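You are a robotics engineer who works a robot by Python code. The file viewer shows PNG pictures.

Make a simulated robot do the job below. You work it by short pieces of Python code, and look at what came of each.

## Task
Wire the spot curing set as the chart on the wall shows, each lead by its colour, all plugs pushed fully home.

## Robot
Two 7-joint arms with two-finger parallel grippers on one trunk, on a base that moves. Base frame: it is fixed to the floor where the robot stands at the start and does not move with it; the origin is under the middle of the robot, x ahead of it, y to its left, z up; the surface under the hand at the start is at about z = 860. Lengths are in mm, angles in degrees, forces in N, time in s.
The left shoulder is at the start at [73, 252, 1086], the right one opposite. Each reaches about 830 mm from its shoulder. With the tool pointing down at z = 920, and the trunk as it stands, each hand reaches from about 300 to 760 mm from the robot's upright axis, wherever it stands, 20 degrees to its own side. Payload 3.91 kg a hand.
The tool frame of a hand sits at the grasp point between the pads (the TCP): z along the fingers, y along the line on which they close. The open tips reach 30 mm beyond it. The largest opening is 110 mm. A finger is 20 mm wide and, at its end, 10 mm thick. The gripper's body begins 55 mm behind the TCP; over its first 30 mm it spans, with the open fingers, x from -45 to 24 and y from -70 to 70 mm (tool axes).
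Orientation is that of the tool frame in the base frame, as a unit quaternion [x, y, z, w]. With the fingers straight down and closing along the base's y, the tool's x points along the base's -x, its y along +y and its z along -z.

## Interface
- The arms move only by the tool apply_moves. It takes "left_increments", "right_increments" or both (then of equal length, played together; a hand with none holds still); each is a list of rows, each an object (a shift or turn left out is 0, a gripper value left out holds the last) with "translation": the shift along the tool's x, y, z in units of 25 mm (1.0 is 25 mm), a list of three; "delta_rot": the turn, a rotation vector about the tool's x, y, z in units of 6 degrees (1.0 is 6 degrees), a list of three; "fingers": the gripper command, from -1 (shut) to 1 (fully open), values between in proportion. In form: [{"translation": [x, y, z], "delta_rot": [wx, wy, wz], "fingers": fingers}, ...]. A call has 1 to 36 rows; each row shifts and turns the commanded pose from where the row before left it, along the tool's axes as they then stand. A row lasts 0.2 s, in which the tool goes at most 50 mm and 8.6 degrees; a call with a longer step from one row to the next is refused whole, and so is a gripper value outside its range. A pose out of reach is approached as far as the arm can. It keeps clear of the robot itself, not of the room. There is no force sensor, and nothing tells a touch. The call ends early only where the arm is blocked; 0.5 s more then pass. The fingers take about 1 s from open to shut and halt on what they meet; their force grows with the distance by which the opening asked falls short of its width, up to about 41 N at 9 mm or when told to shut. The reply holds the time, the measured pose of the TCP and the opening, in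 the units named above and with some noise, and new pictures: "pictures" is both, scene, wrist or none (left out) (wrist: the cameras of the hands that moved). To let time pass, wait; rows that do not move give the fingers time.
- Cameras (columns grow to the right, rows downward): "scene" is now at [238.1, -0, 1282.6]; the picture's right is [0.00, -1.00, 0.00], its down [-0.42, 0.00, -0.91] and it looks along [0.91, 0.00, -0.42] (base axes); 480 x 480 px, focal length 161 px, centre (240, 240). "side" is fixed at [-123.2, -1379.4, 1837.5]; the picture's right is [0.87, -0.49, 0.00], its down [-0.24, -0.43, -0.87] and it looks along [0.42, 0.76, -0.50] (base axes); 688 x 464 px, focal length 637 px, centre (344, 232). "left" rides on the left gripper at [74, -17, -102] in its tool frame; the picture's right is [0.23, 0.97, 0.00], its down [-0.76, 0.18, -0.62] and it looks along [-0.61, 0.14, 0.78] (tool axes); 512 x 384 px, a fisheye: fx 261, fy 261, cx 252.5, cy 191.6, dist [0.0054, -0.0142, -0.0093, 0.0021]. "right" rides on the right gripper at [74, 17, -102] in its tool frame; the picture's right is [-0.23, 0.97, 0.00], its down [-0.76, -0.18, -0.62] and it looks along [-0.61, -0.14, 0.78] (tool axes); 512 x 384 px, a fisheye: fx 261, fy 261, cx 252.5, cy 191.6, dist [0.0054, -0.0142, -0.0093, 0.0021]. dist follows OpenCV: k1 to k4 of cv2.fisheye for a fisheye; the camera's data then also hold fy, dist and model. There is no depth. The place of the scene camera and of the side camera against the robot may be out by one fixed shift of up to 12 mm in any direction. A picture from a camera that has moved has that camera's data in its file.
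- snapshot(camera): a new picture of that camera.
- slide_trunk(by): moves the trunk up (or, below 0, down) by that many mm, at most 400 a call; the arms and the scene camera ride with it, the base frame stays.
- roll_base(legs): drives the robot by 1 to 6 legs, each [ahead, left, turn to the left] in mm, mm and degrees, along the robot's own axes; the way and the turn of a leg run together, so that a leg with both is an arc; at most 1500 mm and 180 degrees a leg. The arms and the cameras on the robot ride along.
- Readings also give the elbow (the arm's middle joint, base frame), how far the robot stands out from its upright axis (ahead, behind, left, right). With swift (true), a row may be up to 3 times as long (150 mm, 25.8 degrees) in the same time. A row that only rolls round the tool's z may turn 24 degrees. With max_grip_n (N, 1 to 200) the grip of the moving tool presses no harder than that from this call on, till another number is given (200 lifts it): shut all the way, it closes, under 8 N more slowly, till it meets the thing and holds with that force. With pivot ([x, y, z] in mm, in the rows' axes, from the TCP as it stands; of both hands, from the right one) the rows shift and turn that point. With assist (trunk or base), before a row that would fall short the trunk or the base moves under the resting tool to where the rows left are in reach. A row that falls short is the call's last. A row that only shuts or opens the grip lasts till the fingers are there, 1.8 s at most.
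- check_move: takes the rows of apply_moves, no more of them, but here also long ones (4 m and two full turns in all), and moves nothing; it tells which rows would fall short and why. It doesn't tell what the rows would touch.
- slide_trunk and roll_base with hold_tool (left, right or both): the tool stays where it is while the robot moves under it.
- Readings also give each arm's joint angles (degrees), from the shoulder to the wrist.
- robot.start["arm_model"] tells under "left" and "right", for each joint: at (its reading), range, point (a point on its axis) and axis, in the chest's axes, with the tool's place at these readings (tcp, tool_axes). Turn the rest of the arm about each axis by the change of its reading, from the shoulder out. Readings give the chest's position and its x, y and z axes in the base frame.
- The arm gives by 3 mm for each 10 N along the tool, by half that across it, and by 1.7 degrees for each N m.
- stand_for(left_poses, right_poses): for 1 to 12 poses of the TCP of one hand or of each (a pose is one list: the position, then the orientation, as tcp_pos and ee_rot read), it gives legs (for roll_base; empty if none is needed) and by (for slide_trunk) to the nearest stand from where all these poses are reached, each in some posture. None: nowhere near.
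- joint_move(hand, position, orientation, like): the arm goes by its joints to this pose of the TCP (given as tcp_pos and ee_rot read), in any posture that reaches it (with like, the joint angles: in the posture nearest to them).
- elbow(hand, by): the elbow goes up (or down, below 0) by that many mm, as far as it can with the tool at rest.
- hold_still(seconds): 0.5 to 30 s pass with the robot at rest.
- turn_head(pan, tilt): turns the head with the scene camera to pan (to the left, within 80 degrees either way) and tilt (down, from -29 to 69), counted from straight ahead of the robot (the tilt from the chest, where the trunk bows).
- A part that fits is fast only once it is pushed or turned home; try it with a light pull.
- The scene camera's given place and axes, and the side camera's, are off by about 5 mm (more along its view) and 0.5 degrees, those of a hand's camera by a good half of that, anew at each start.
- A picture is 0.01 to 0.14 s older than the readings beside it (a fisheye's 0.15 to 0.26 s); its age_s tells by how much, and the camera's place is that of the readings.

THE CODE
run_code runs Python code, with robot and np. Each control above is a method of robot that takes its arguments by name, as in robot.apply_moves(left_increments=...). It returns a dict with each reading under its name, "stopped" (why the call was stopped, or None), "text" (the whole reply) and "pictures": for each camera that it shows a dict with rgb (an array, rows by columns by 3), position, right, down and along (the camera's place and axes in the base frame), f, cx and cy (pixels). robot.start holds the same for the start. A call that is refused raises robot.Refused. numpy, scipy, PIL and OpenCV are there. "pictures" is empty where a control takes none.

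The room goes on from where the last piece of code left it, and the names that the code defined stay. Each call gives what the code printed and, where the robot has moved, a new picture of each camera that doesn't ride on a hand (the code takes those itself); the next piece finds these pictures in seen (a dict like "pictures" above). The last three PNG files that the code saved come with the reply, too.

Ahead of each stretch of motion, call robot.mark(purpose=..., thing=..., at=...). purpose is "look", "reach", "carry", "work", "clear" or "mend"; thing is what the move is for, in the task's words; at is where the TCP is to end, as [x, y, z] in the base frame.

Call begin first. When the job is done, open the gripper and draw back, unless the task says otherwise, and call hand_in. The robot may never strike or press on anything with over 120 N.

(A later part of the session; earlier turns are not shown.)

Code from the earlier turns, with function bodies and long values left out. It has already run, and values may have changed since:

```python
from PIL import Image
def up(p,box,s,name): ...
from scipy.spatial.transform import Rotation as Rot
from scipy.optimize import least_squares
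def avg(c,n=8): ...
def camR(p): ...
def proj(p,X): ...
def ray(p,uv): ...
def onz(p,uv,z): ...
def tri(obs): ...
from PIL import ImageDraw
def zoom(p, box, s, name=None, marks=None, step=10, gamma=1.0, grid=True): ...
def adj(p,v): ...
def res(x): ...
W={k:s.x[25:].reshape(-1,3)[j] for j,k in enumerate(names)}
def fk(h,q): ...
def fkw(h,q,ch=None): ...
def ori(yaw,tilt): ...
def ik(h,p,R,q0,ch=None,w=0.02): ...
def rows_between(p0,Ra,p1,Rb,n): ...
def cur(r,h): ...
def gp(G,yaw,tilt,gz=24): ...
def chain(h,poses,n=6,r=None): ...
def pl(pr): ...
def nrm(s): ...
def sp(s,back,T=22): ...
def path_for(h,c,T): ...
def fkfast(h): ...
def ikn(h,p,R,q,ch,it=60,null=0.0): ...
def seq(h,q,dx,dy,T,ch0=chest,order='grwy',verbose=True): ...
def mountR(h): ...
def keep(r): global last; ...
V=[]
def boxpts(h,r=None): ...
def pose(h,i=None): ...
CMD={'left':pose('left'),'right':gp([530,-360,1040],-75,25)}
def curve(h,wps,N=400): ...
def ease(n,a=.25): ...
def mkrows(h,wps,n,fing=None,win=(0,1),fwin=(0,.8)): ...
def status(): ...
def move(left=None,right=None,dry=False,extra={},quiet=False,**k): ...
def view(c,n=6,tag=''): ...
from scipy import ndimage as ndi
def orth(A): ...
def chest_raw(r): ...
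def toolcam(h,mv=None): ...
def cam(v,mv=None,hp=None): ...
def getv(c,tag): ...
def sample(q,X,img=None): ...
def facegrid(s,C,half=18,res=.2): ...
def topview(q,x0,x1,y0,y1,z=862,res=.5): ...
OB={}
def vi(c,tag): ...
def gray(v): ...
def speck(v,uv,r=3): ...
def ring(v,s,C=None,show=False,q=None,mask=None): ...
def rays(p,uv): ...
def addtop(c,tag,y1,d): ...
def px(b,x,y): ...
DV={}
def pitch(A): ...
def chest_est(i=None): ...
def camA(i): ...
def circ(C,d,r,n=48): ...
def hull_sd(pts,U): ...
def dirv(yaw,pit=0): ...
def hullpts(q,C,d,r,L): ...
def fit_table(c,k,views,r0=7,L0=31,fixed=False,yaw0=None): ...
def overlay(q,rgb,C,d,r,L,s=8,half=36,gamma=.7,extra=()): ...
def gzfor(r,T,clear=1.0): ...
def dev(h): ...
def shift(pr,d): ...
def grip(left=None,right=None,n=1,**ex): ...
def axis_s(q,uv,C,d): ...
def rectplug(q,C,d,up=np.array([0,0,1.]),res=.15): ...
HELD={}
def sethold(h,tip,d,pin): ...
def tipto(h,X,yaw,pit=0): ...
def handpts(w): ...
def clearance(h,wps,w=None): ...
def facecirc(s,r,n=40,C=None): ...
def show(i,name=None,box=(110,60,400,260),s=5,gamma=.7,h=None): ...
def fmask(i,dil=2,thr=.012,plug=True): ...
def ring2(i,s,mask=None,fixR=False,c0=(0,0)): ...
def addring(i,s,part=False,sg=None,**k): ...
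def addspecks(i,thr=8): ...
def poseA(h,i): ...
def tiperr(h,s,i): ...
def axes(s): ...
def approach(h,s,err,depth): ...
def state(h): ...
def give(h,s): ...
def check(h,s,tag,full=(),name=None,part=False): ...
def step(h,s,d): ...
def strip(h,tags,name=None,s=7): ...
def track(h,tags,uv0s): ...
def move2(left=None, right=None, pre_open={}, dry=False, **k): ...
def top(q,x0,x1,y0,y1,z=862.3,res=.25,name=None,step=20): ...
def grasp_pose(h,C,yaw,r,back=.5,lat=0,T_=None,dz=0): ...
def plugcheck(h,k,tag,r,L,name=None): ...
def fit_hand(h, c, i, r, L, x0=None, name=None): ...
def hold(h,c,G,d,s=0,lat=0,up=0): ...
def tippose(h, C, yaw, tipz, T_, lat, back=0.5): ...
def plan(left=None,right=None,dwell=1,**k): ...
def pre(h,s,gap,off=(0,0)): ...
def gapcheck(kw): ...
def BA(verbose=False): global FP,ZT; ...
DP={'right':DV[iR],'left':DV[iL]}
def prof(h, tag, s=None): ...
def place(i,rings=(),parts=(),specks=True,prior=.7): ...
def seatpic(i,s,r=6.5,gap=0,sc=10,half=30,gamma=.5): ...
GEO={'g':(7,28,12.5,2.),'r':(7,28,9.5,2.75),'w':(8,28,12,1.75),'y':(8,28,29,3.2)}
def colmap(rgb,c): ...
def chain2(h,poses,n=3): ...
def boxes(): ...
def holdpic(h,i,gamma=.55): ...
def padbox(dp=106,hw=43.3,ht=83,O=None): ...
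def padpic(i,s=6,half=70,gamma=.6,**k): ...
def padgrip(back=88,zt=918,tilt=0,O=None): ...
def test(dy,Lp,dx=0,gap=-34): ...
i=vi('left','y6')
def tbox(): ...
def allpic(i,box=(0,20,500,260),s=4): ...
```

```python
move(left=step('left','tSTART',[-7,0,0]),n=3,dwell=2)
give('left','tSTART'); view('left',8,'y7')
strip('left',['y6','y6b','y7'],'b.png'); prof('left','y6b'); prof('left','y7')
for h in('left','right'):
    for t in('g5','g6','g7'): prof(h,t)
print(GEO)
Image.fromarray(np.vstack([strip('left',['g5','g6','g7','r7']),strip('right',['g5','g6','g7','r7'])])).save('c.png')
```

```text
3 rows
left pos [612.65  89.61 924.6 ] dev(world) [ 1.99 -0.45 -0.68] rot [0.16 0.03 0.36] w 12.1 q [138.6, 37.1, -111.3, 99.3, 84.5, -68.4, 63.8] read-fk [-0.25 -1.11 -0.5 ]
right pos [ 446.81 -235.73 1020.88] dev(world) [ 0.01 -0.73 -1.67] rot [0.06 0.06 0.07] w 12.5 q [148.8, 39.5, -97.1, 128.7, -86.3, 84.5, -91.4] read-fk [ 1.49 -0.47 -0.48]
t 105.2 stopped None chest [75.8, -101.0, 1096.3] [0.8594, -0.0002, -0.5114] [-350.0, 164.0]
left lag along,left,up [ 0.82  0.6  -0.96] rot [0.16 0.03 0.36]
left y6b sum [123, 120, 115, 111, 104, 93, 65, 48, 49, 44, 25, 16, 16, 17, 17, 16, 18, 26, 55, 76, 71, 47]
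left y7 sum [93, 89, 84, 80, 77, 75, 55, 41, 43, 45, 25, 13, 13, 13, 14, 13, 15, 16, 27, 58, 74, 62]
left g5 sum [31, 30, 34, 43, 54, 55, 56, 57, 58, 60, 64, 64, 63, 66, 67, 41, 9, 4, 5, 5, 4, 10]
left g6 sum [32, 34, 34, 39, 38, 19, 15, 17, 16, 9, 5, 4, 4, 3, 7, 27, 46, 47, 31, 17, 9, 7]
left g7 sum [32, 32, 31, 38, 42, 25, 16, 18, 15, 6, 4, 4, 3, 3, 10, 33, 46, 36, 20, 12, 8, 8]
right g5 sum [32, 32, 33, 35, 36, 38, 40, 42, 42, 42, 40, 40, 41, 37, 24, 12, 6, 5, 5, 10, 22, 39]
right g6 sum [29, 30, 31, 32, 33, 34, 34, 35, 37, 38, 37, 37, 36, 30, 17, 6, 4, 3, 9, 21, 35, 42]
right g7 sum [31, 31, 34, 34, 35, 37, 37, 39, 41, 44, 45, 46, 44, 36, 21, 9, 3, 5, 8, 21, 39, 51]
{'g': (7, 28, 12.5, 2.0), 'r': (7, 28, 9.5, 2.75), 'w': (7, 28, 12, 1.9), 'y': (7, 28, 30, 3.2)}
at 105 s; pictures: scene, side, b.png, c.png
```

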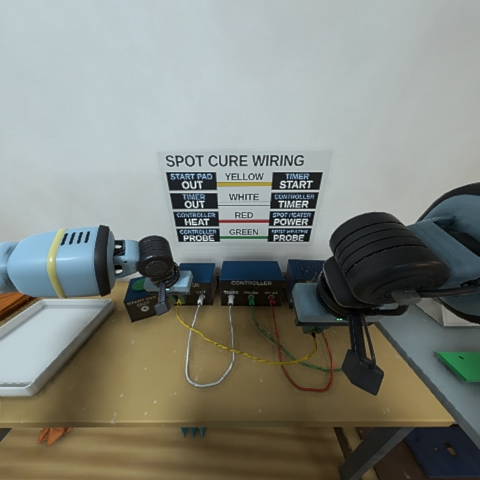

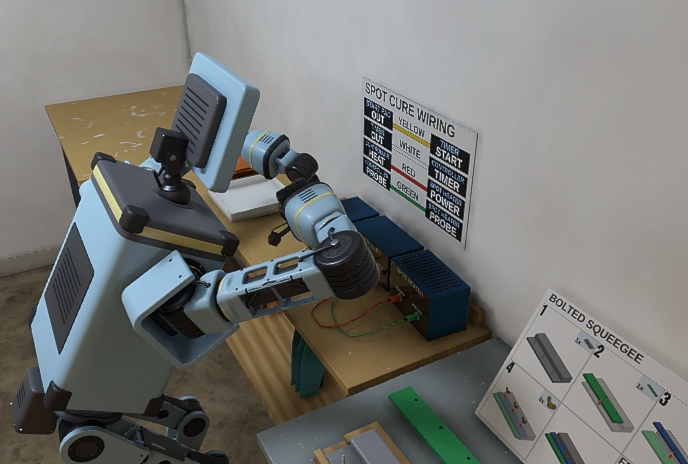

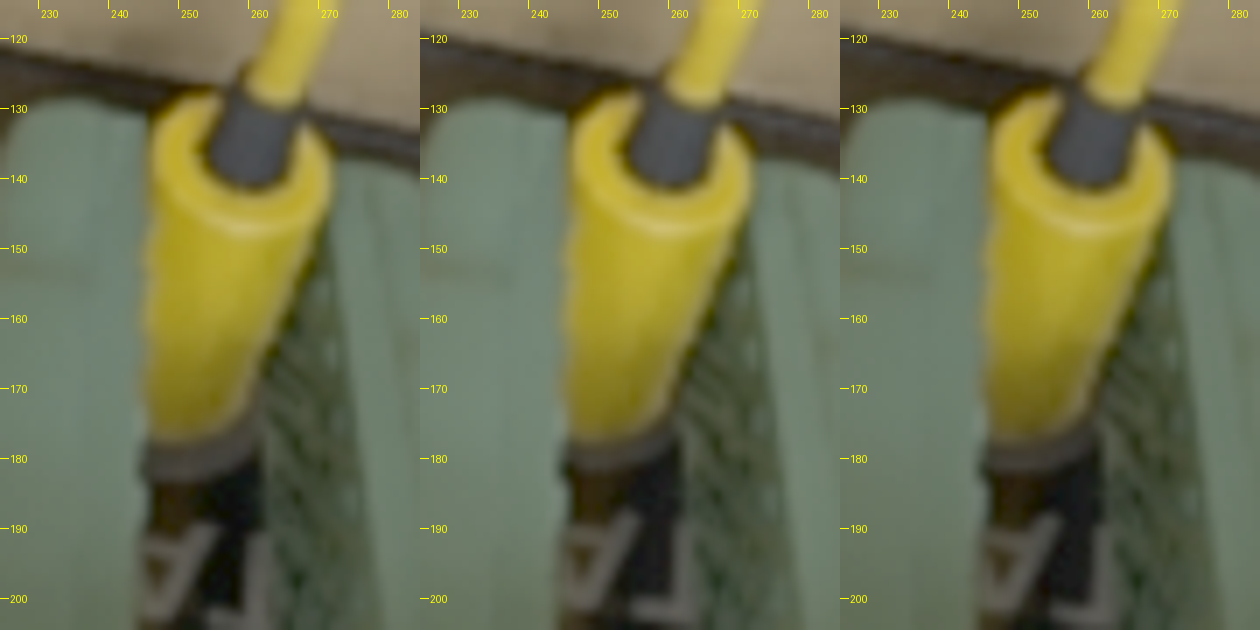

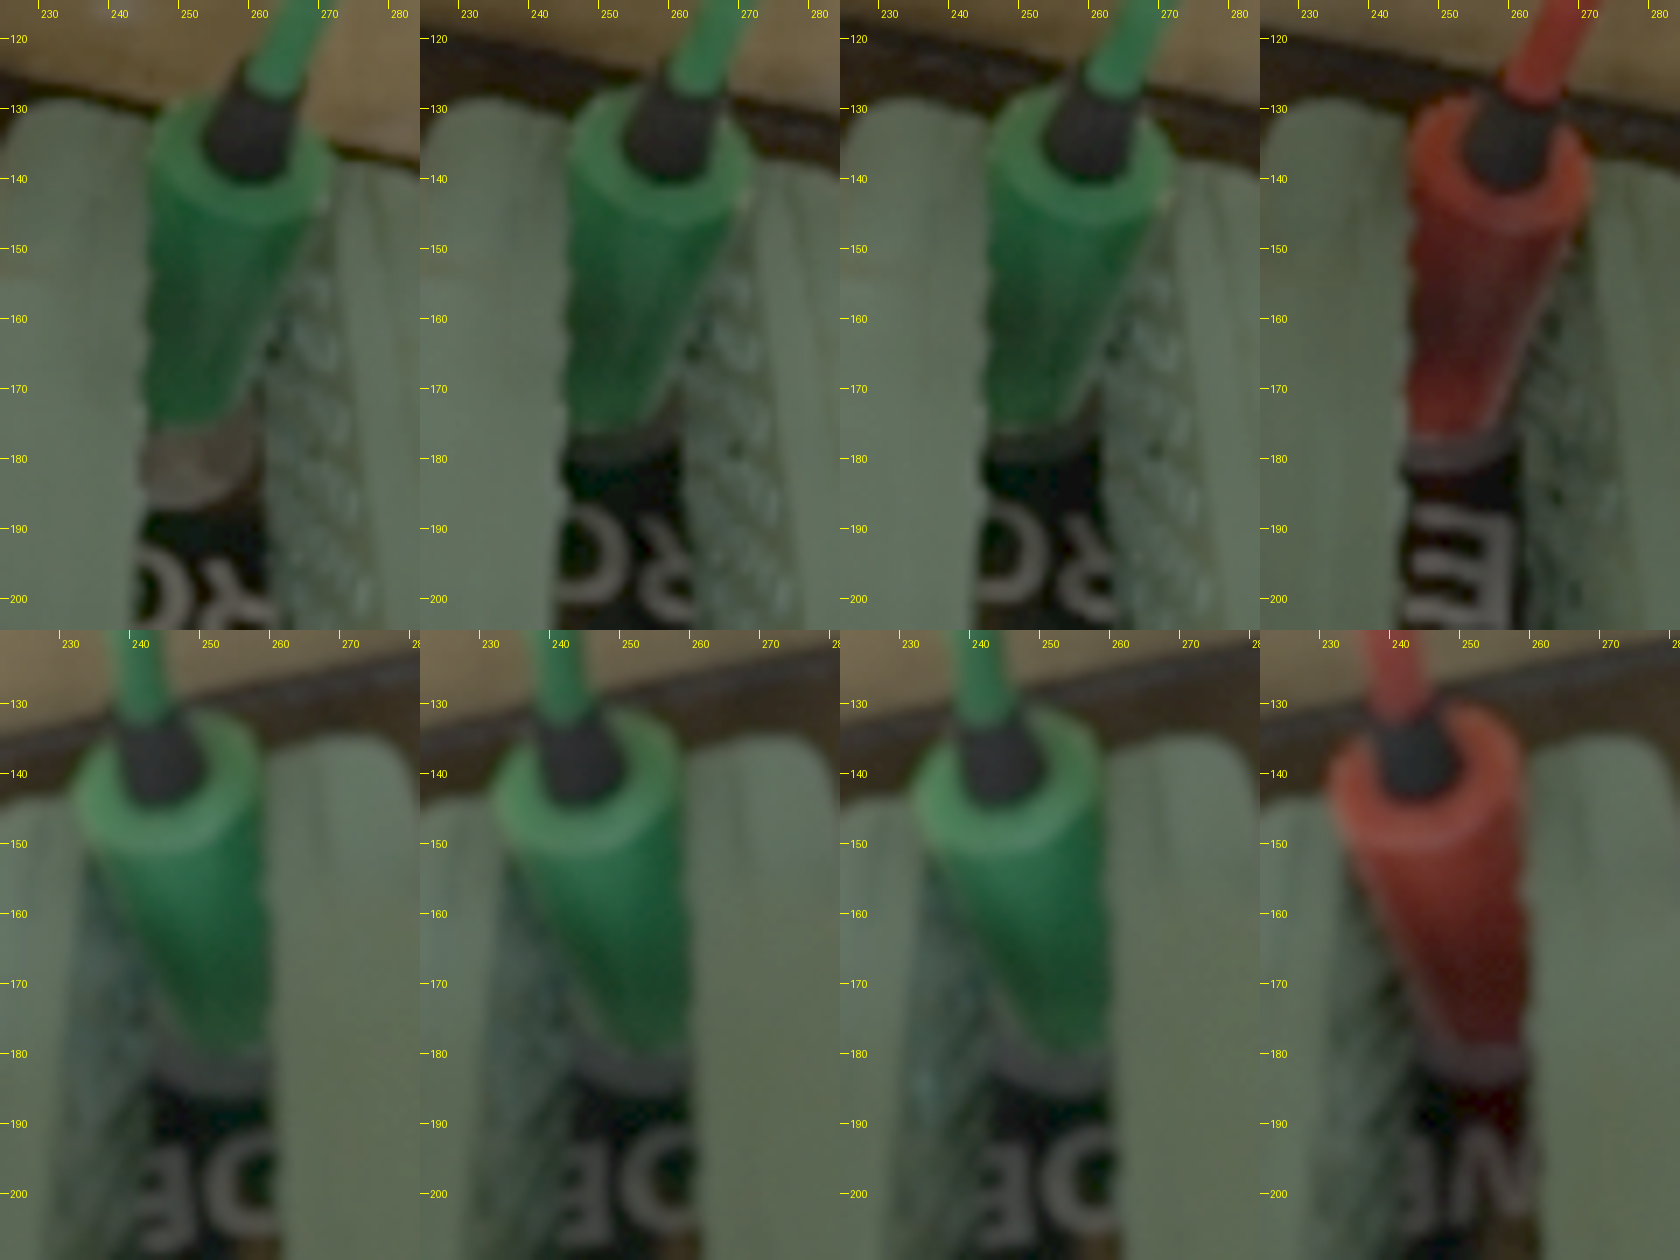

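```python
def radial(h,tag,angs=np.radians(np.linspace(-12,25,8))):
    # sample colour along lines running outward from the barrel's front edge (image rows), along the barrel's top line
    v=getv(h,tag); rgb=v['rgb'].astype(float); out=[]
    us=(249,250,251,252) if h=='left' else (252,253,254,255)
    vv=np.arange(168,192,.1)
    P=np.mean([[ndi.map_coordinates(rgb[...,c],[vv,np.full_like(vv,u)],order=3) for c in range(3)] for u in us],0).T
    return vv,P
import PIL
def plotprof(items,name):
    Wd=480;H=220; im=Image.new('RGB',(Wd*4,H*((len(items)+3)//4)),'white'); d=ImageDraw.Draw(im)
    for k,(h,t) in enumerate(items):
        vv,P=radial(h,t); x0,y0=Wd*(k%4),H*(k//4); m=P[:170].max()*1.1
        for r in range(168,192): 
            d.line([(x0+(r-168)*20,y0+12),(x0+(r-168)*20,y0+H-14)],fill=(200,200,200) if r%2==0 else (235,235,235))
            if r%2==0: d.text((x0+(r-168)*20-8,y0+H-13),str(r),fill='black')
        for c,col in enumerate(('red','green','blue')): d.line([(x0+(a-168)*20,y0+H-15-min(p/m,1)*(H-30)) for a,p in zip(vv,P[:,c])],fill=col,width=2)
        d.text((x0+200,y0),h+' '+t,fill='black')
    im.save(name)
plotprof([('left','y6'),('left','y6b'),('left','y7'),('left','g7'),('left','r6'),('left','r7'),('left','w6'),('left','w7'),('right','g5'),('right','g6'),('right','g7'),('right','r5'),('right','r6'),('right','r7'),('right','w6'),('right','w7')],'a.png')
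for h,t in [('right','g4'),('right','g5'),('right','g6'),('right','g7'),('right','r4'),('right','r5'),('right','r6'),('right','r7'),('right','w4'),('right','w6'),('right','w7')]:
    j=vi(h,t); p,R=pose(h,V[j]['i']); print(h,t,p,np.degrees(np.arcsin(R[0,2])).round(2),V[j]['read']['clock'])
Image.fromarray(strip('right',['g7','r7','w7'],s=9)).save('b.png')
```

```text
right g4 [ 579.25 -394.3   925.27] 20.02 21.1
right g5 [ 587.91 -394.73  925.86] 19.77 22.5
right g6 [ 589.8  -395.13  926.05] 19.79 23.7
right g7 [ 586.92 -394.68  924.52] 20.45 25.3
right r4 [ 585.73 -310.02  924.94] 19.72 45.9
right r5 [ 588.57 -310.59  925.71] 19.55 46.9
right r6 [ 595.43 -311.15  926.37] 19.24 48.1
right r7 [ 596.46 -311.16  926.47] 19.2 48.7
right w4 [605.   -69.15 925.38] 19.91 83.5
right w6 [614.32 -68.48 927.22] 19.5 85.0
right w7 [612.42 -68.79 925.72] 20.27 85.9
at 105 s; pictures: a.png, b.png
```

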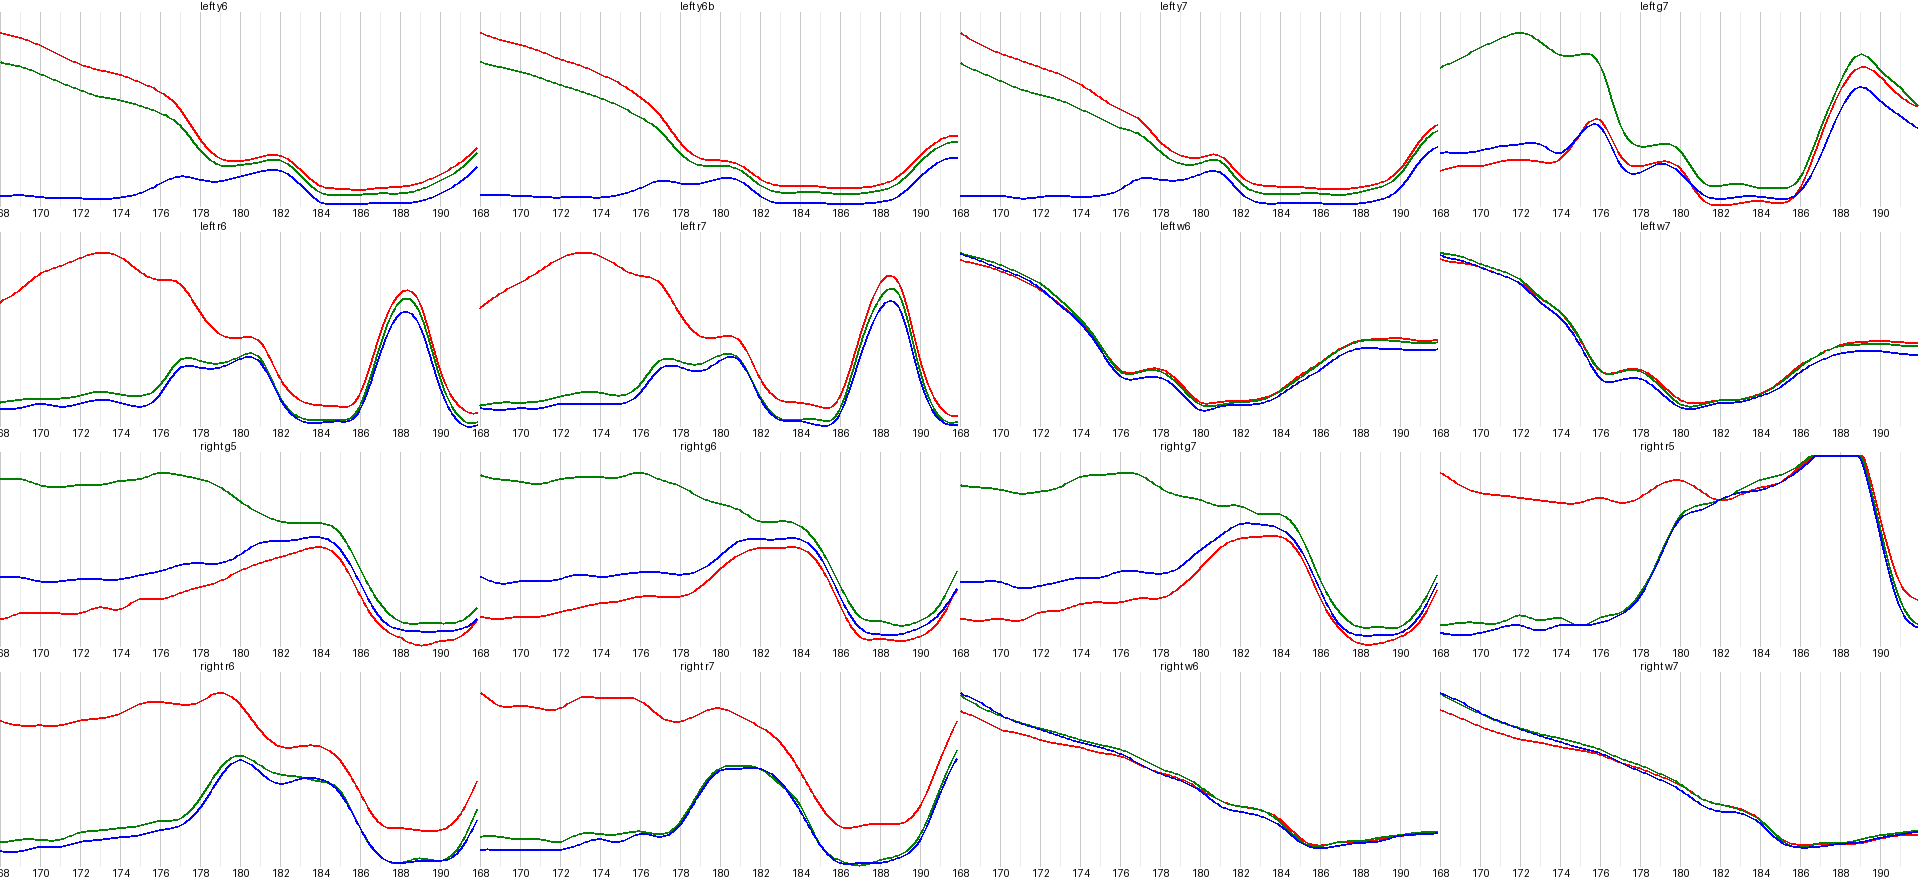

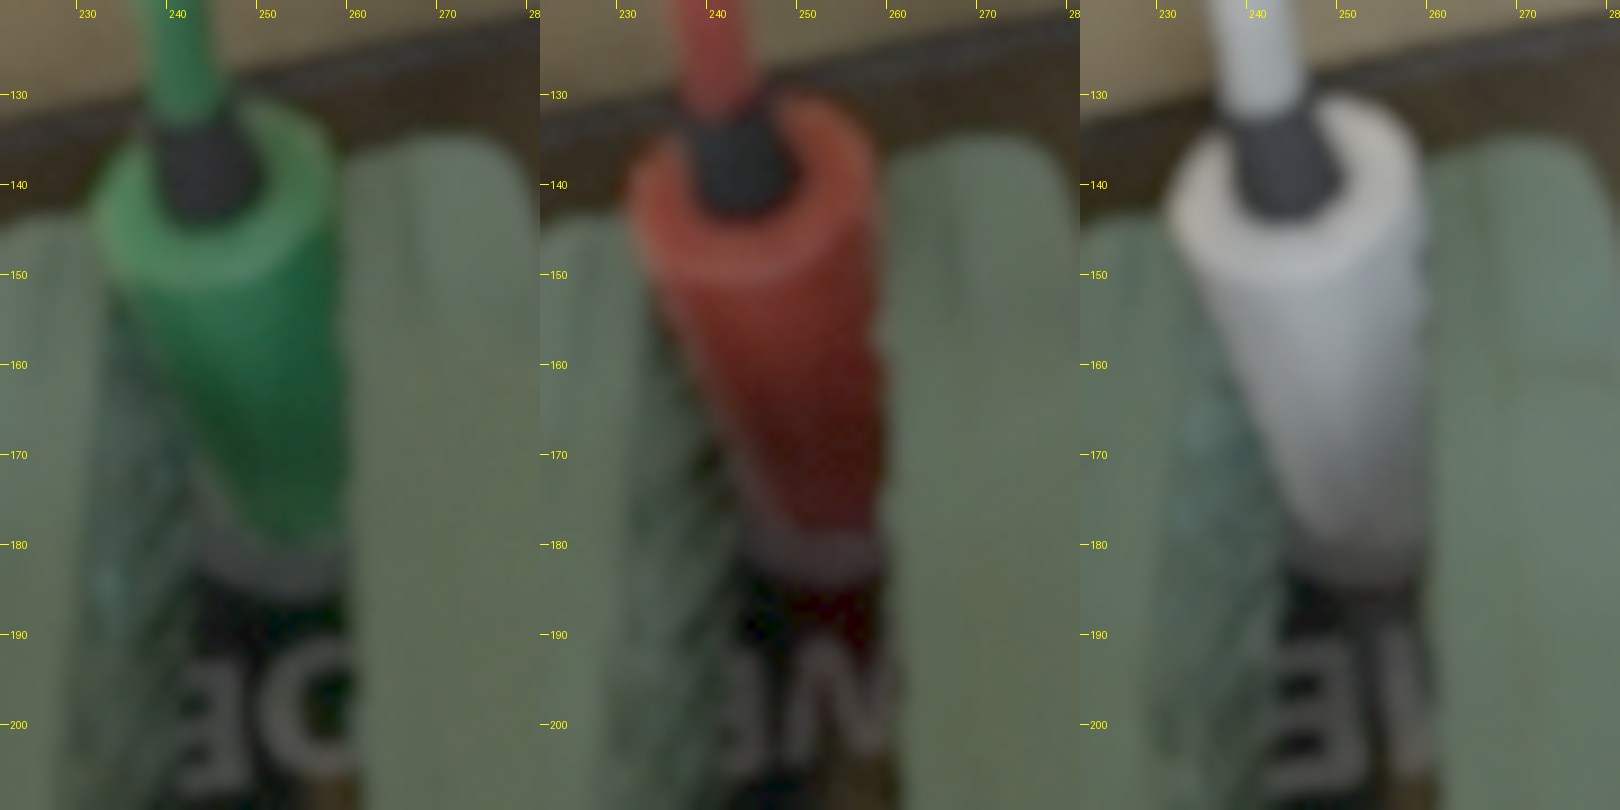

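```python
DY=140
def test2(Lp,gap=-38,dy=DY):
    sh=np.array([0,-dy,0.])
    Rp=shift(pre('right','padOUT',gap),sh); R0_=shift(pre('right','padOUT',13),sh); Lq=shift(Lp,sh)
    L=[shift(CMD['left'],[-12,0,60]),shift(Lq,[0,0,80]),Lq,Lq,Lq]
    Rr=[CMD['right'],CMD['right'],gp((480,-100,970),15,20),R0_,Rp]
    t=robot.check_move(left_increments=chain2('left',L,7),right_increments=chain2('right',Rr,7))['text']
    A=Lq[0]+handpts(87)@Lq[1].T; B=Rp[0]+handpts(13)@Rp[1].T
    print('gap',np.linalg.norm(A[:,None]-B[None],axis=2).min().round(1),'xmax',A[:,0].max().round(),t[:120])
for zt in(902,914):
    for b in(88,75,65,55,45): print(zt,b,end=' '); test2(padgrip(b,zt,-4))
```

```text
902 88 gap 15.5 xmax 728.0 every row is in reach
902 75 gap 13.5 xmax 716.0 every row is in reach
902 65 gap 12.2 xmax 707.0 every row is in reach
902 55 gap 6.0 xmax 698.0 every row is in reach
902 45 gap 11.1 xmax 689.0 right hand would fall short: row 35 (row 35: the arm would meet the other arm; short by 6.0 mm and 0.0 degrees; another 
914 88 gap 18.7 xmax 728.0 every row is in reach
914 75 gap 12.5 xmax 716.0 every row is in reach
914 65 gap 14.0 xmax 707.0 every row is in reach
914 55 gap 9.1 xmax 698.0 every row is in reach
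914 45 gap 12.8 xmax 689.0 right hand would fall short: row 34, 35 (row 34: the arm would meet the other arm; short by 4.0 mm and 0.0 degrees; anot
at 105 s; pictures: scene, side
```

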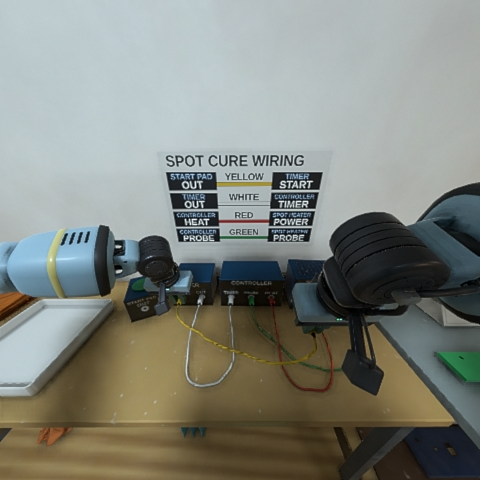

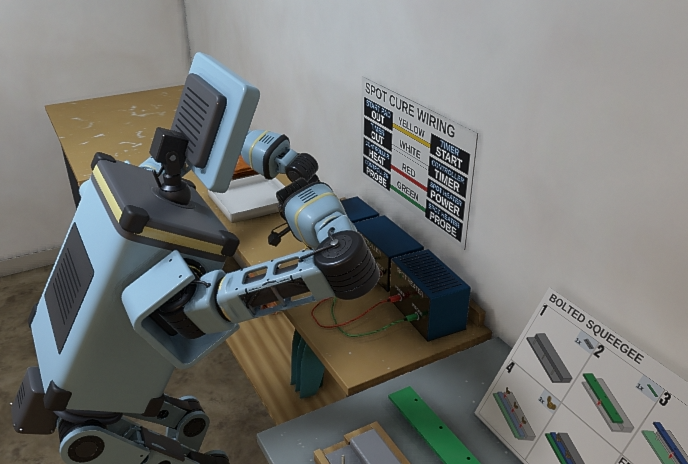

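```python
PG=dict(back=88,tilt=-4)
L=[shift(CMD['left'],[-12,0,28]),gp((603,86,985),6,13),shift(padgrip(zt=992,**PG),[0,-DY,0])]
Rr=[gp((470,-120,990),10,20),gp((497,-8,962),21,20)]
print(clearance('left',L,32),clearance('right',Rr))
kw,hs,n=plan(L,Rr,fl=110,fwl=(.5,1),wr=(.25,1)); gapcheck(kw)
t,f=curve('left',L); S=ease(n)*t[-1]
for j,s_ in enumerate(S): print(j,f(s_)[0].round(),round((kw['left_increments'][j]['fingers']+1)*55))
ok=robot.check_move(**kw)['text']; print(ok)
```

```text
(5.9, 't', np.float64(0.0), [-10.0, 10.0, 30.0]) (122.9, 'c', np.float64(1.0), [-10.0, -10.0, 30.0])
[(374, 245), (369, 240), (365, 236), (350, 223), (327, 198), (297, 166), (271, 138), (248, 116), (229, 107), (215, 102), (205, 104), (201, 110), (200, 113), (200, 113)]
0 [608.  90. 930.] 0
1 [602.  90. 940.] 0
2 [599.  90. 956.] 0
3 [598.  89. 980.] 0
4 [ 598.   86. 1002.] 0
5 [ 598.   85. 1010.] 0
6 [ 603.   84. 1014.] 8
7 [ 612.   82. 1017.] 25
8 [ 625.   81. 1019.] 42
9 [ 641.   80. 1021.] 59
10 [ 656.   80. 1022.] 76
11 [ 667.   79. 1022.] 93
12 [ 673.   79. 1022.] 110
every row is in reach
at 105 s; pictures: scene, side
```

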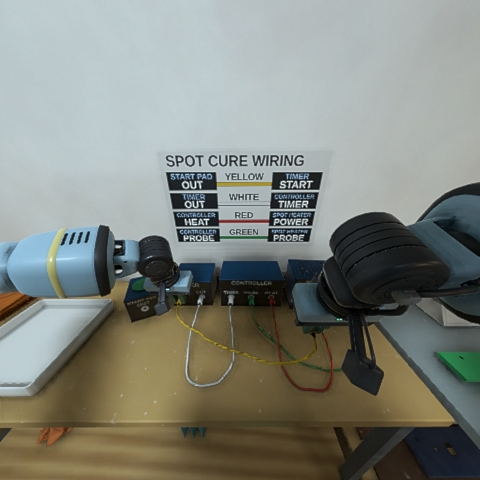

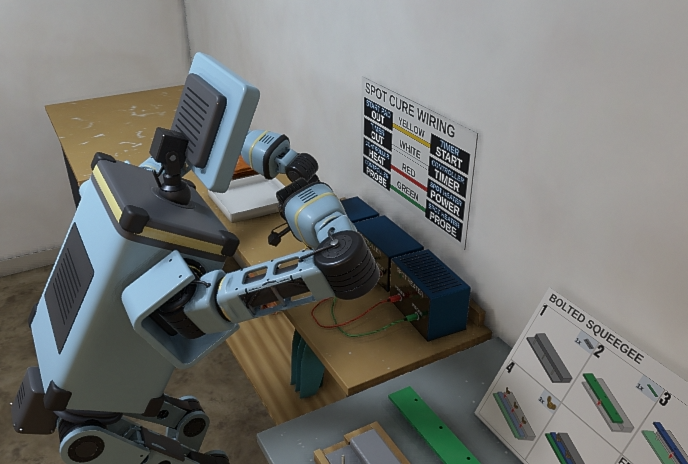

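```python
robot.mark(purpose='clear',thing='yellow plug in TIMER START',at=[float(x) for x in L[-1][0]])
grip(left=32); HELD.pop('left')
move(left=L,right=Rr,fl=110,fwl=(.45,1),wr=(.2,1),n=15,dwell=1)
view('left',6,'ph0'); view('right',6,'ph0')
Image.fromarray(np.hstack([V[-2]['rgb'],V[-1]['rgb']])).resize((1920,720),Image.BICUBIC).save('a.png')
```

```text
left pos [612.11  88.74 924.53] dev(world) [ 1.46 -1.32 -0.75] rot [-0.04 -0.06  0.16] w 32.2 q [138.5, 37.2, -111.2, 99.5, 84.4, -68.2, 63.8] read-fk [-0.21 -1.94 -0.23]
right pos [ 446.79 -235.74 1021.1 ] dev(world) [ 0.   -0.74 -1.45] rot [0.07 0.04 0.07] w 12.5 q [148.8, 39.5, -97.1, 128.7, -86.3, 84.5, -91.4] read-fk [ 1.21 -0.56 -0.6 ]
t 106.0 stopped None chest [75.4, -101.1, 1096.3] [0.8595, -0.0001, -0.5112] [-350.0, 164.0]
15 rows
left pos [ 671.57   77.7  1021.29] dev(world) [-1.07 -1.59 -0.64] rot [ 0.    0.15 -0.06] w 109.6 q [138.1, 16.1, -104.2, 48.4, 111.9, -96.8, 54.8] read-fk [ 0.53  0.1  -0.39]
right pos [489.12 -12.36 984.08] dev(world) [-0.22 -1.42 -0.47] rot [-0.11 -0.07 -0.31] w 12.5 q [140.1, 3.2, -96.8, 97.3, -90.8, 76.4, -105.4] read-fk [-1.02 -0.04 -1.18]
t 109.9 stopped None chest [74.4, -101.5, 1096.4] [0.86, 0.0001, -0.5102] [-350.0, 164.0]
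at 110 s; pictures: scene, side, a.png
```

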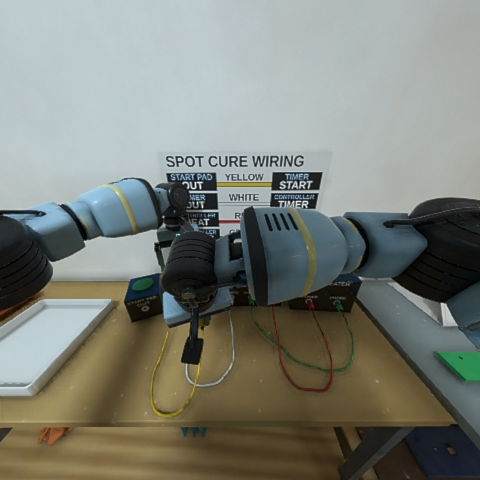

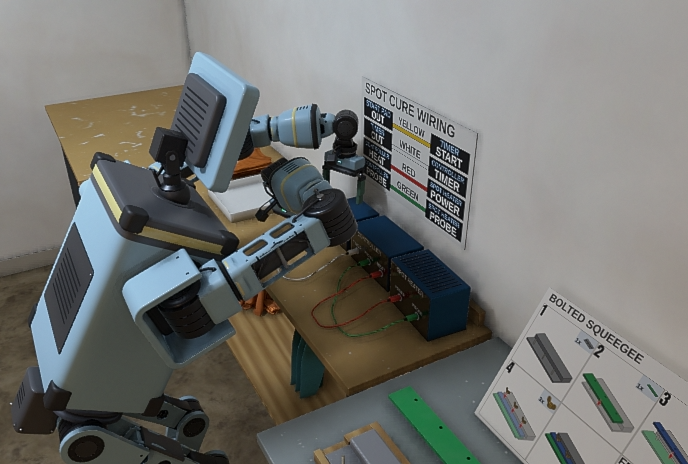

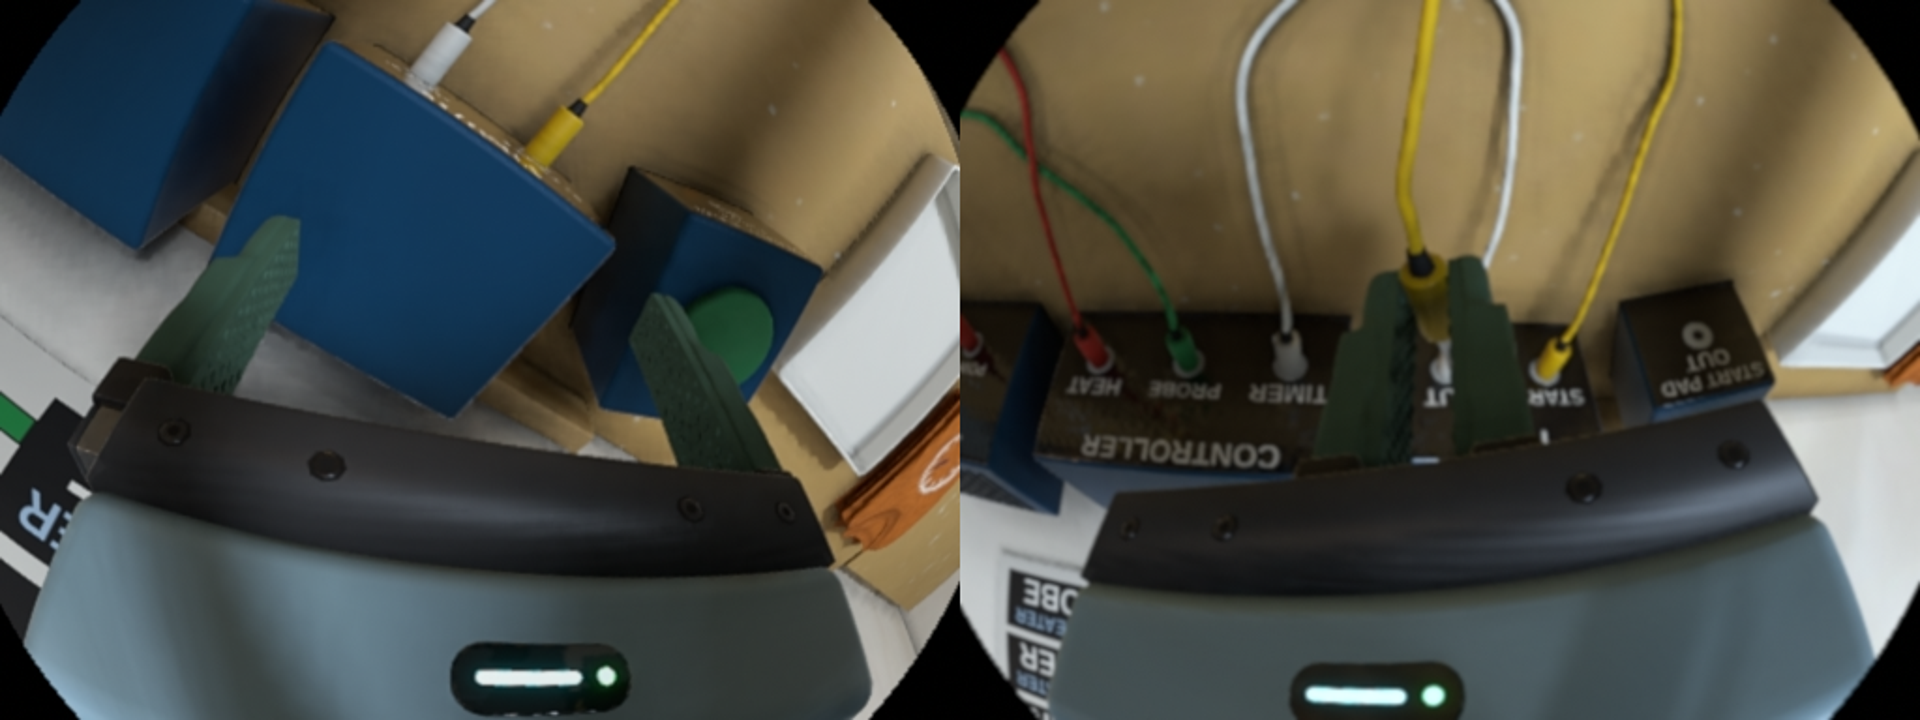

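```python
b0=np.array(last['robot x, y, heading']); c0=chest_est()
robot.mark(purpose='carry',thing='yellow lead, plug to START PAD OUT',at=[float(x) for x in CMD['right'][0]+[0,DY,0]])
r=keep(robot.roll_base(legs=[[0,DY,0]])); print(r['stopped'],b0,r['robot x, y, heading'])
for k in range(8): keep(robot.snapshot(camera='left')) if 'clock' in robot.snapshot(camera='left') and False else None
print(r['text'])
```

```text
None [ 17.2 -99.7   0.1] [19.9, 38.9, 0.2]
clock: 111.7
left_tcp_pos: [672.0, 224.5, 1021.7]
left_ee_rot: [-0.204, 0.978, -0.008, -0.033]
left_width: 109.6
left_joint angles: [138.2, 16.2, -104.2, 48.5, 111.8, -96.7, 54.8]
left_elbow: [403.8, 359.8, 1179.8]
right_tcp_pos: [488.5, 132.9, 985.2]
right_ee_rot: [-0.179, 0.969, 0.029, 0.17]
right_width: 12.5
right_joint angles: [140.1, 3.1, -96.8, 97.3, -90.8, 76.4, -105.4]
right_elbow: [410.2, -197.7, 1194.5]
trunk travel left (down, up): [-351.0, 163.0]
robot x, y, heading: [19.9, 38.9, 0.2]
stands out: [718.0, 306.0, 393.0, 313.0]
chest position: [75.3, 43.9, 1097.5]
chest axes: [[0.86, 0.0007, -0.5102], [-0.0017, 1.0, -0.0014], [0.5102, 0.0021, 0.86]]
head pan, tilt: [0.0, 24.8]
at 112 s; pictures: scene, side
```

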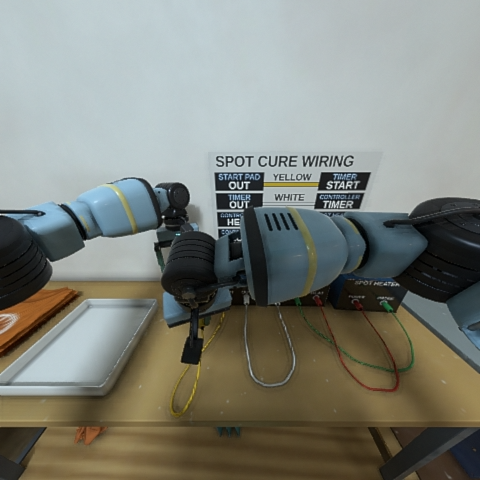

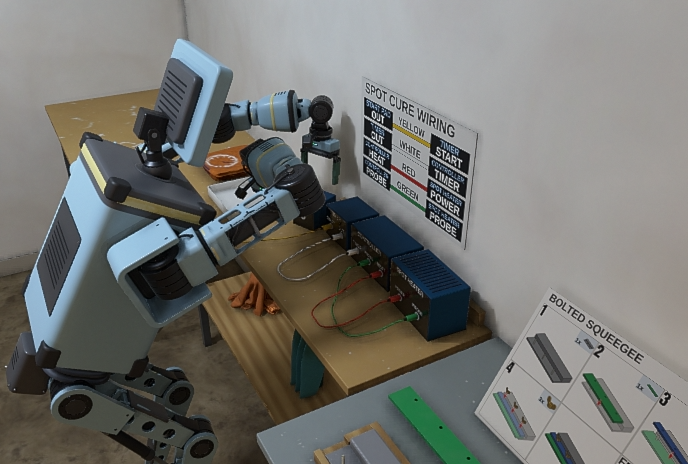

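```python
c1=chest_est(); Rz=c1[1]@c0[1].T; print(c0[0],c1[0],np.degrees(Rot.from_matrix(Rz).as_rotvec()))
for h in CMD: CMD[h]=(c1[0]+Rz@(CMD[h][0]-c0[0]),Rz@CMD[h][1])
status()
view('left',8,'ph'); iL=len(V)-1; view('right',8,'ph'); iR=len(V)-1
place(iR,['padOUT'],[],prior=1.5)
Image.fromarray(padpic(iL,6,130)).save('a.png')
Image.fromarray(allpic(iR,(0,0,500,260))).save('b.png')
```

```text
[  75.29 -100.7  1096.97] [  75.43   43.96 1097.59] [-0.09 -0.    0.1 ]
left pos [ 671.81  223.92 1022.46] dev(world) [-0.67 -0.93  0.22] rot [ 0.03 -0.06 -0.05] w 109.6 q [138.2, 16.2, -104.2, 48.5, 111.8, -96.7, 54.8] read-fk [ 0.19  0.58 -0.76]
right pos [488.55 133.41 984.35] dev(world) [-0.78 -0.83 -0.67] rot [-0.14 -0.07 -0.21] w 12.5 q [140.1, 3.1, -96.8, 97.3, -90.8, 76.4, -105.4] read-fk [-0.05 -0.51  0.85]
t 111.7 stopped None chest [75.3, 43.9, 1097.5] [0.86, 0.0007, -0.5102] [-351.0, 163.0]
right ph padOUT [273.39 170.7 ] [ 5.51  4.14 11.54  4.59  3.08] 0.8
right ph []
dv [ 0.48  5.84  2.06  0.01 -0.01  0.  ] res ['padOUT'] [0.1 0.1]
at 112 s; pictures: a.png, b.png
```

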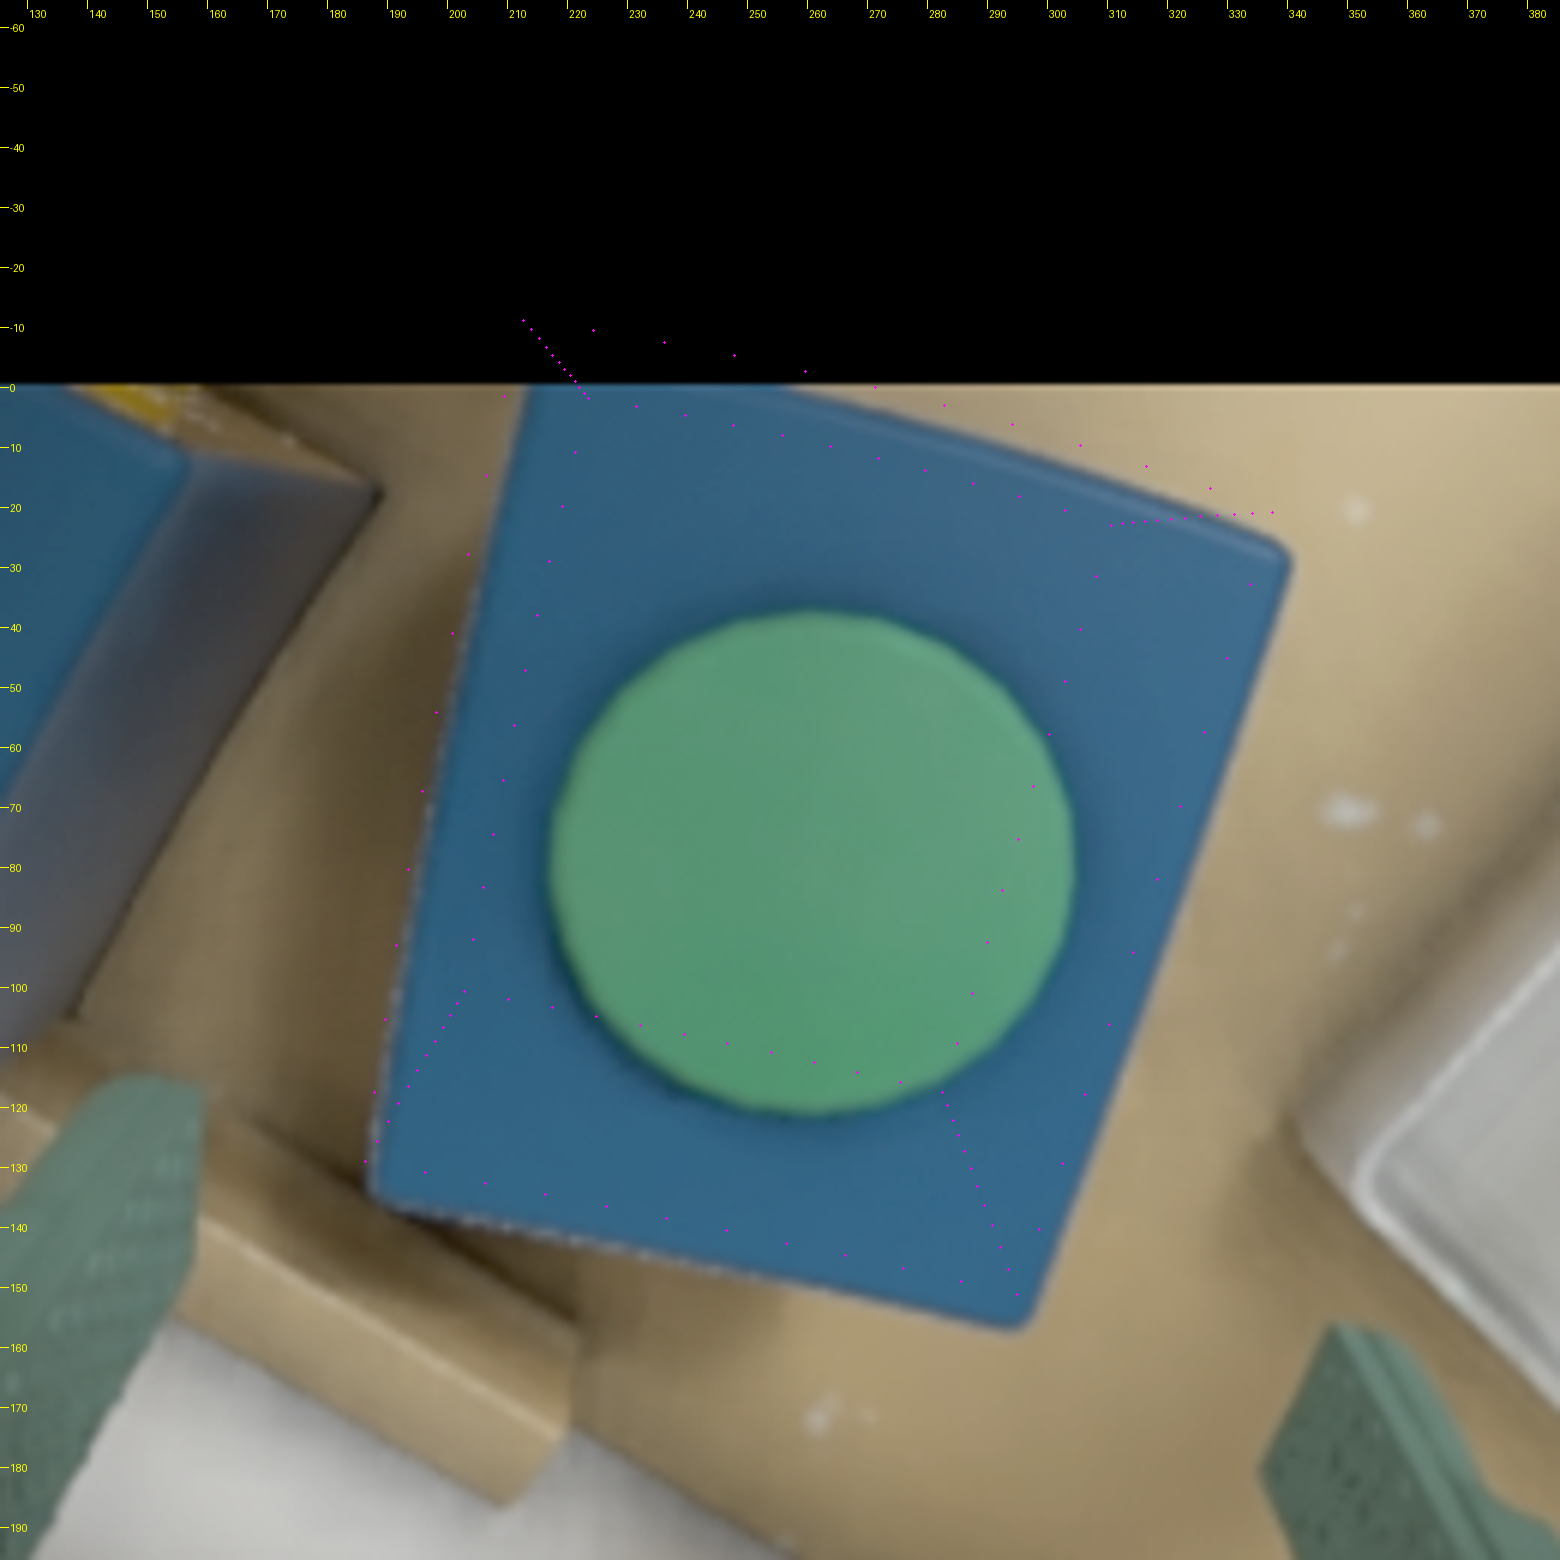

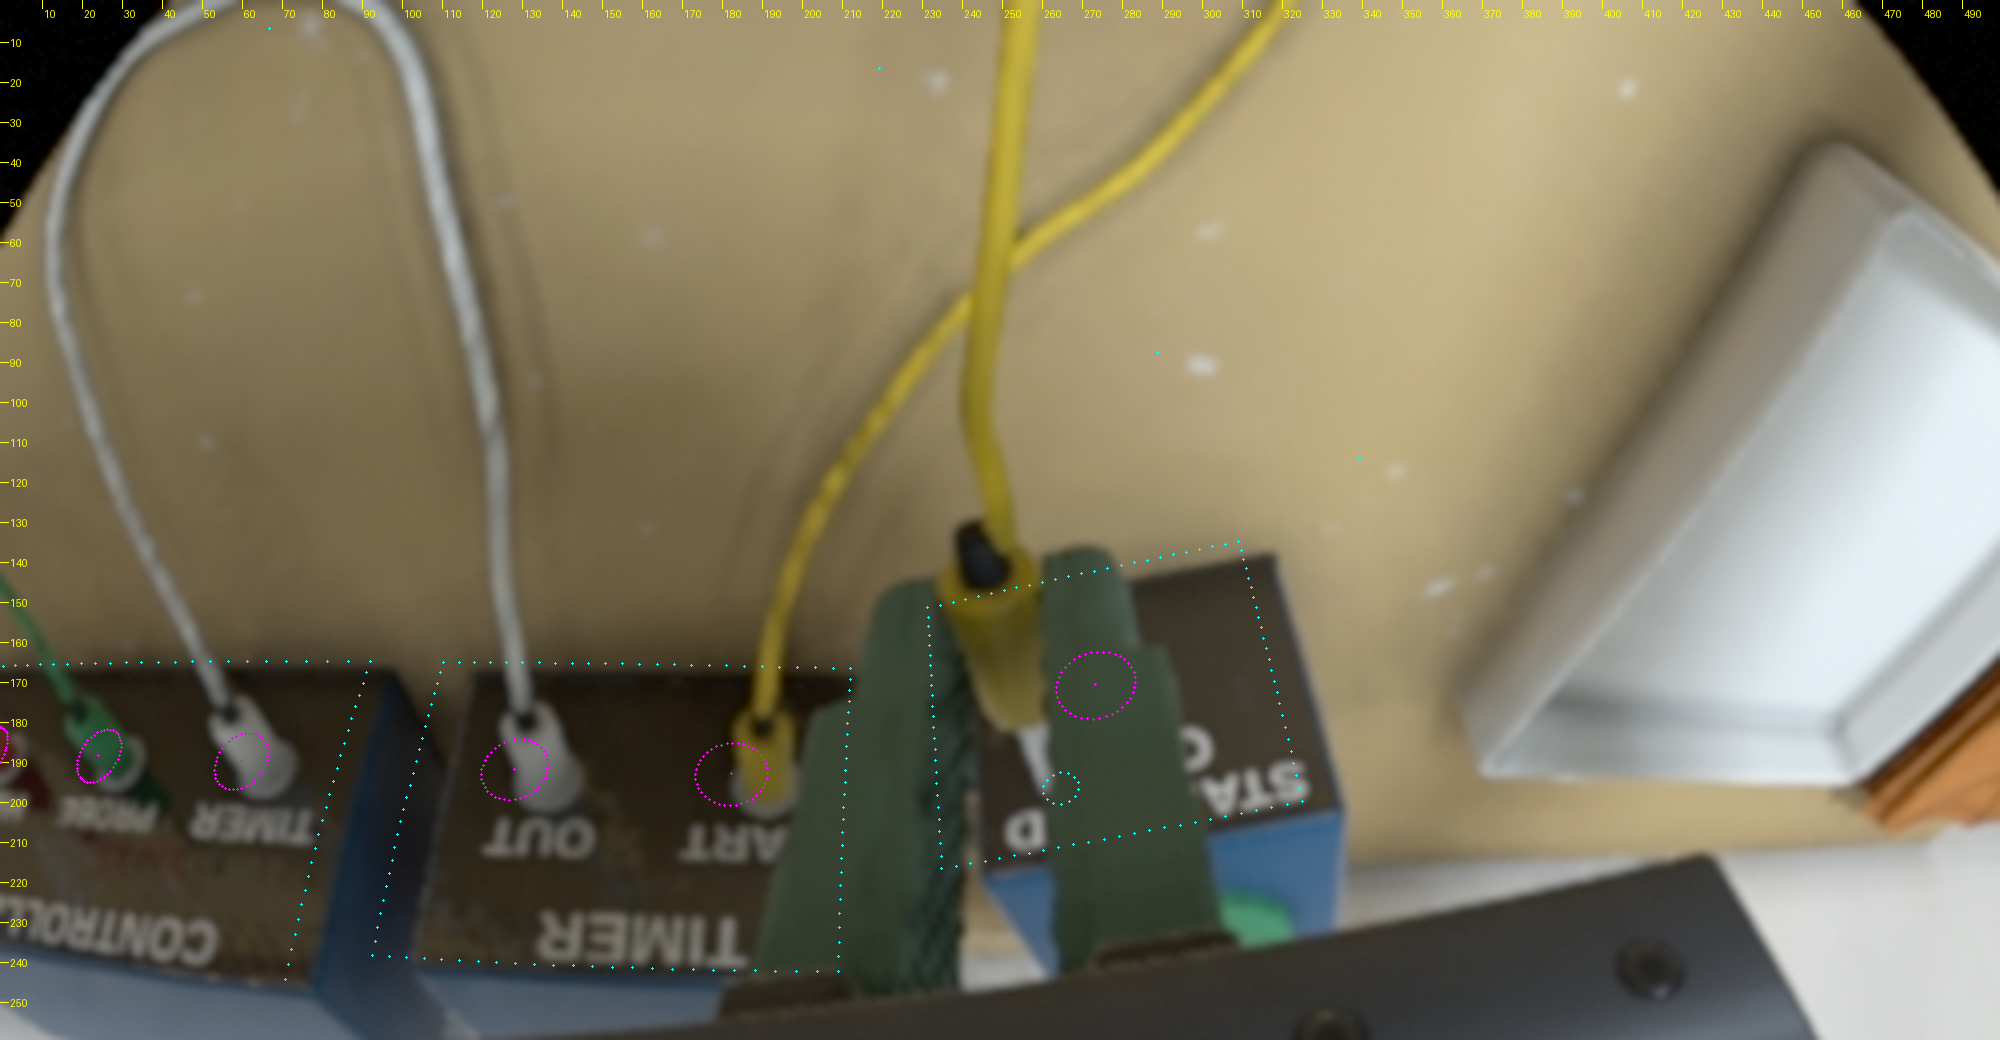

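```python
OB.pop((iR,'padOUT'),None); DV.pop(iR,None)
obsR={'s1':(299.7,90.7),'s11':(348.3,117.2),'s2':(233.8,19.7),'s3':(77,6)}
ob=[]
for k,uv in obsR.items():
    u,m=speck(V[iR],uv,4); print(k,u,m,proj(camA(iR),W[k])[0]); 
    if u is not None and k!='s3': ob.append((iR,W[k],u,.5))
u,m=speck(V[iL],(351.5,20.5),4); print('L',u,proj(camA(iL),W['s11'])[0])
ob+=[(iR,W['pBL'],np.array([318.3,137.7]),1.),(iR,W['tBR'],np.array([117.7,167.7]),1.)]
def viewT(i,x):
    h=V[i]['cam']; p,R=pose(h,V[i]['i']); Rz=Rot.from_rotvec([0,0,np.radians(x[3])]).as_matrix(); O=np.array([550,150,0.])
    return cam(V[i],None,(O+Rz@(p-O)+x[:3],Rz@R))
f=lambda x:np.r_[np.concatenate([(proj(viewT(i,x),X)[0]-u)/sg for i,X,u,sg in ob]),x/[8,8,.7,.5]]
s=least_squares(f,np.zeros(4)); print(s.x,s.fun.round(1))
DV[iR]=np.r_[s.x[:3],0,0,s.x[3]]; DV[iL]=DV[iR].copy()
Image.fromarray(padpic(iL,6,130)).crop((0,300,1560,1500)).save('a.png')
Image.fromarray(allpic(iR,(0,0,500,260))).save('b.png')
Image.fromarray(np.hstack([holdpic('right',iR),np.array(zoom(V[iR],(205,80,293,168),9,gamma=.6))])).save('c.png')
```

```text
s1 [300.    90.86] 54.74124 [295.27  90.  ]
s11 [348.41 117.37] 23.421112 [344.68 116.56]
s2 [234.03  19.86] 36.78678 [227.36  18.56]
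s3 [77.23  5.75] 30.728676 [71.6   6.41]
L [351.61  20.67] [349.11  18.06]
[-0.58 -4.86  0.06 -0.03] [ 0.2  0.4  0.   0.2 -0.4 -0.3 -0.   0.   0.4 -0.8 -0.1 -0.6  0.1 -0.1]
at 112 s; pictures: a.png, b.png, c.png
```

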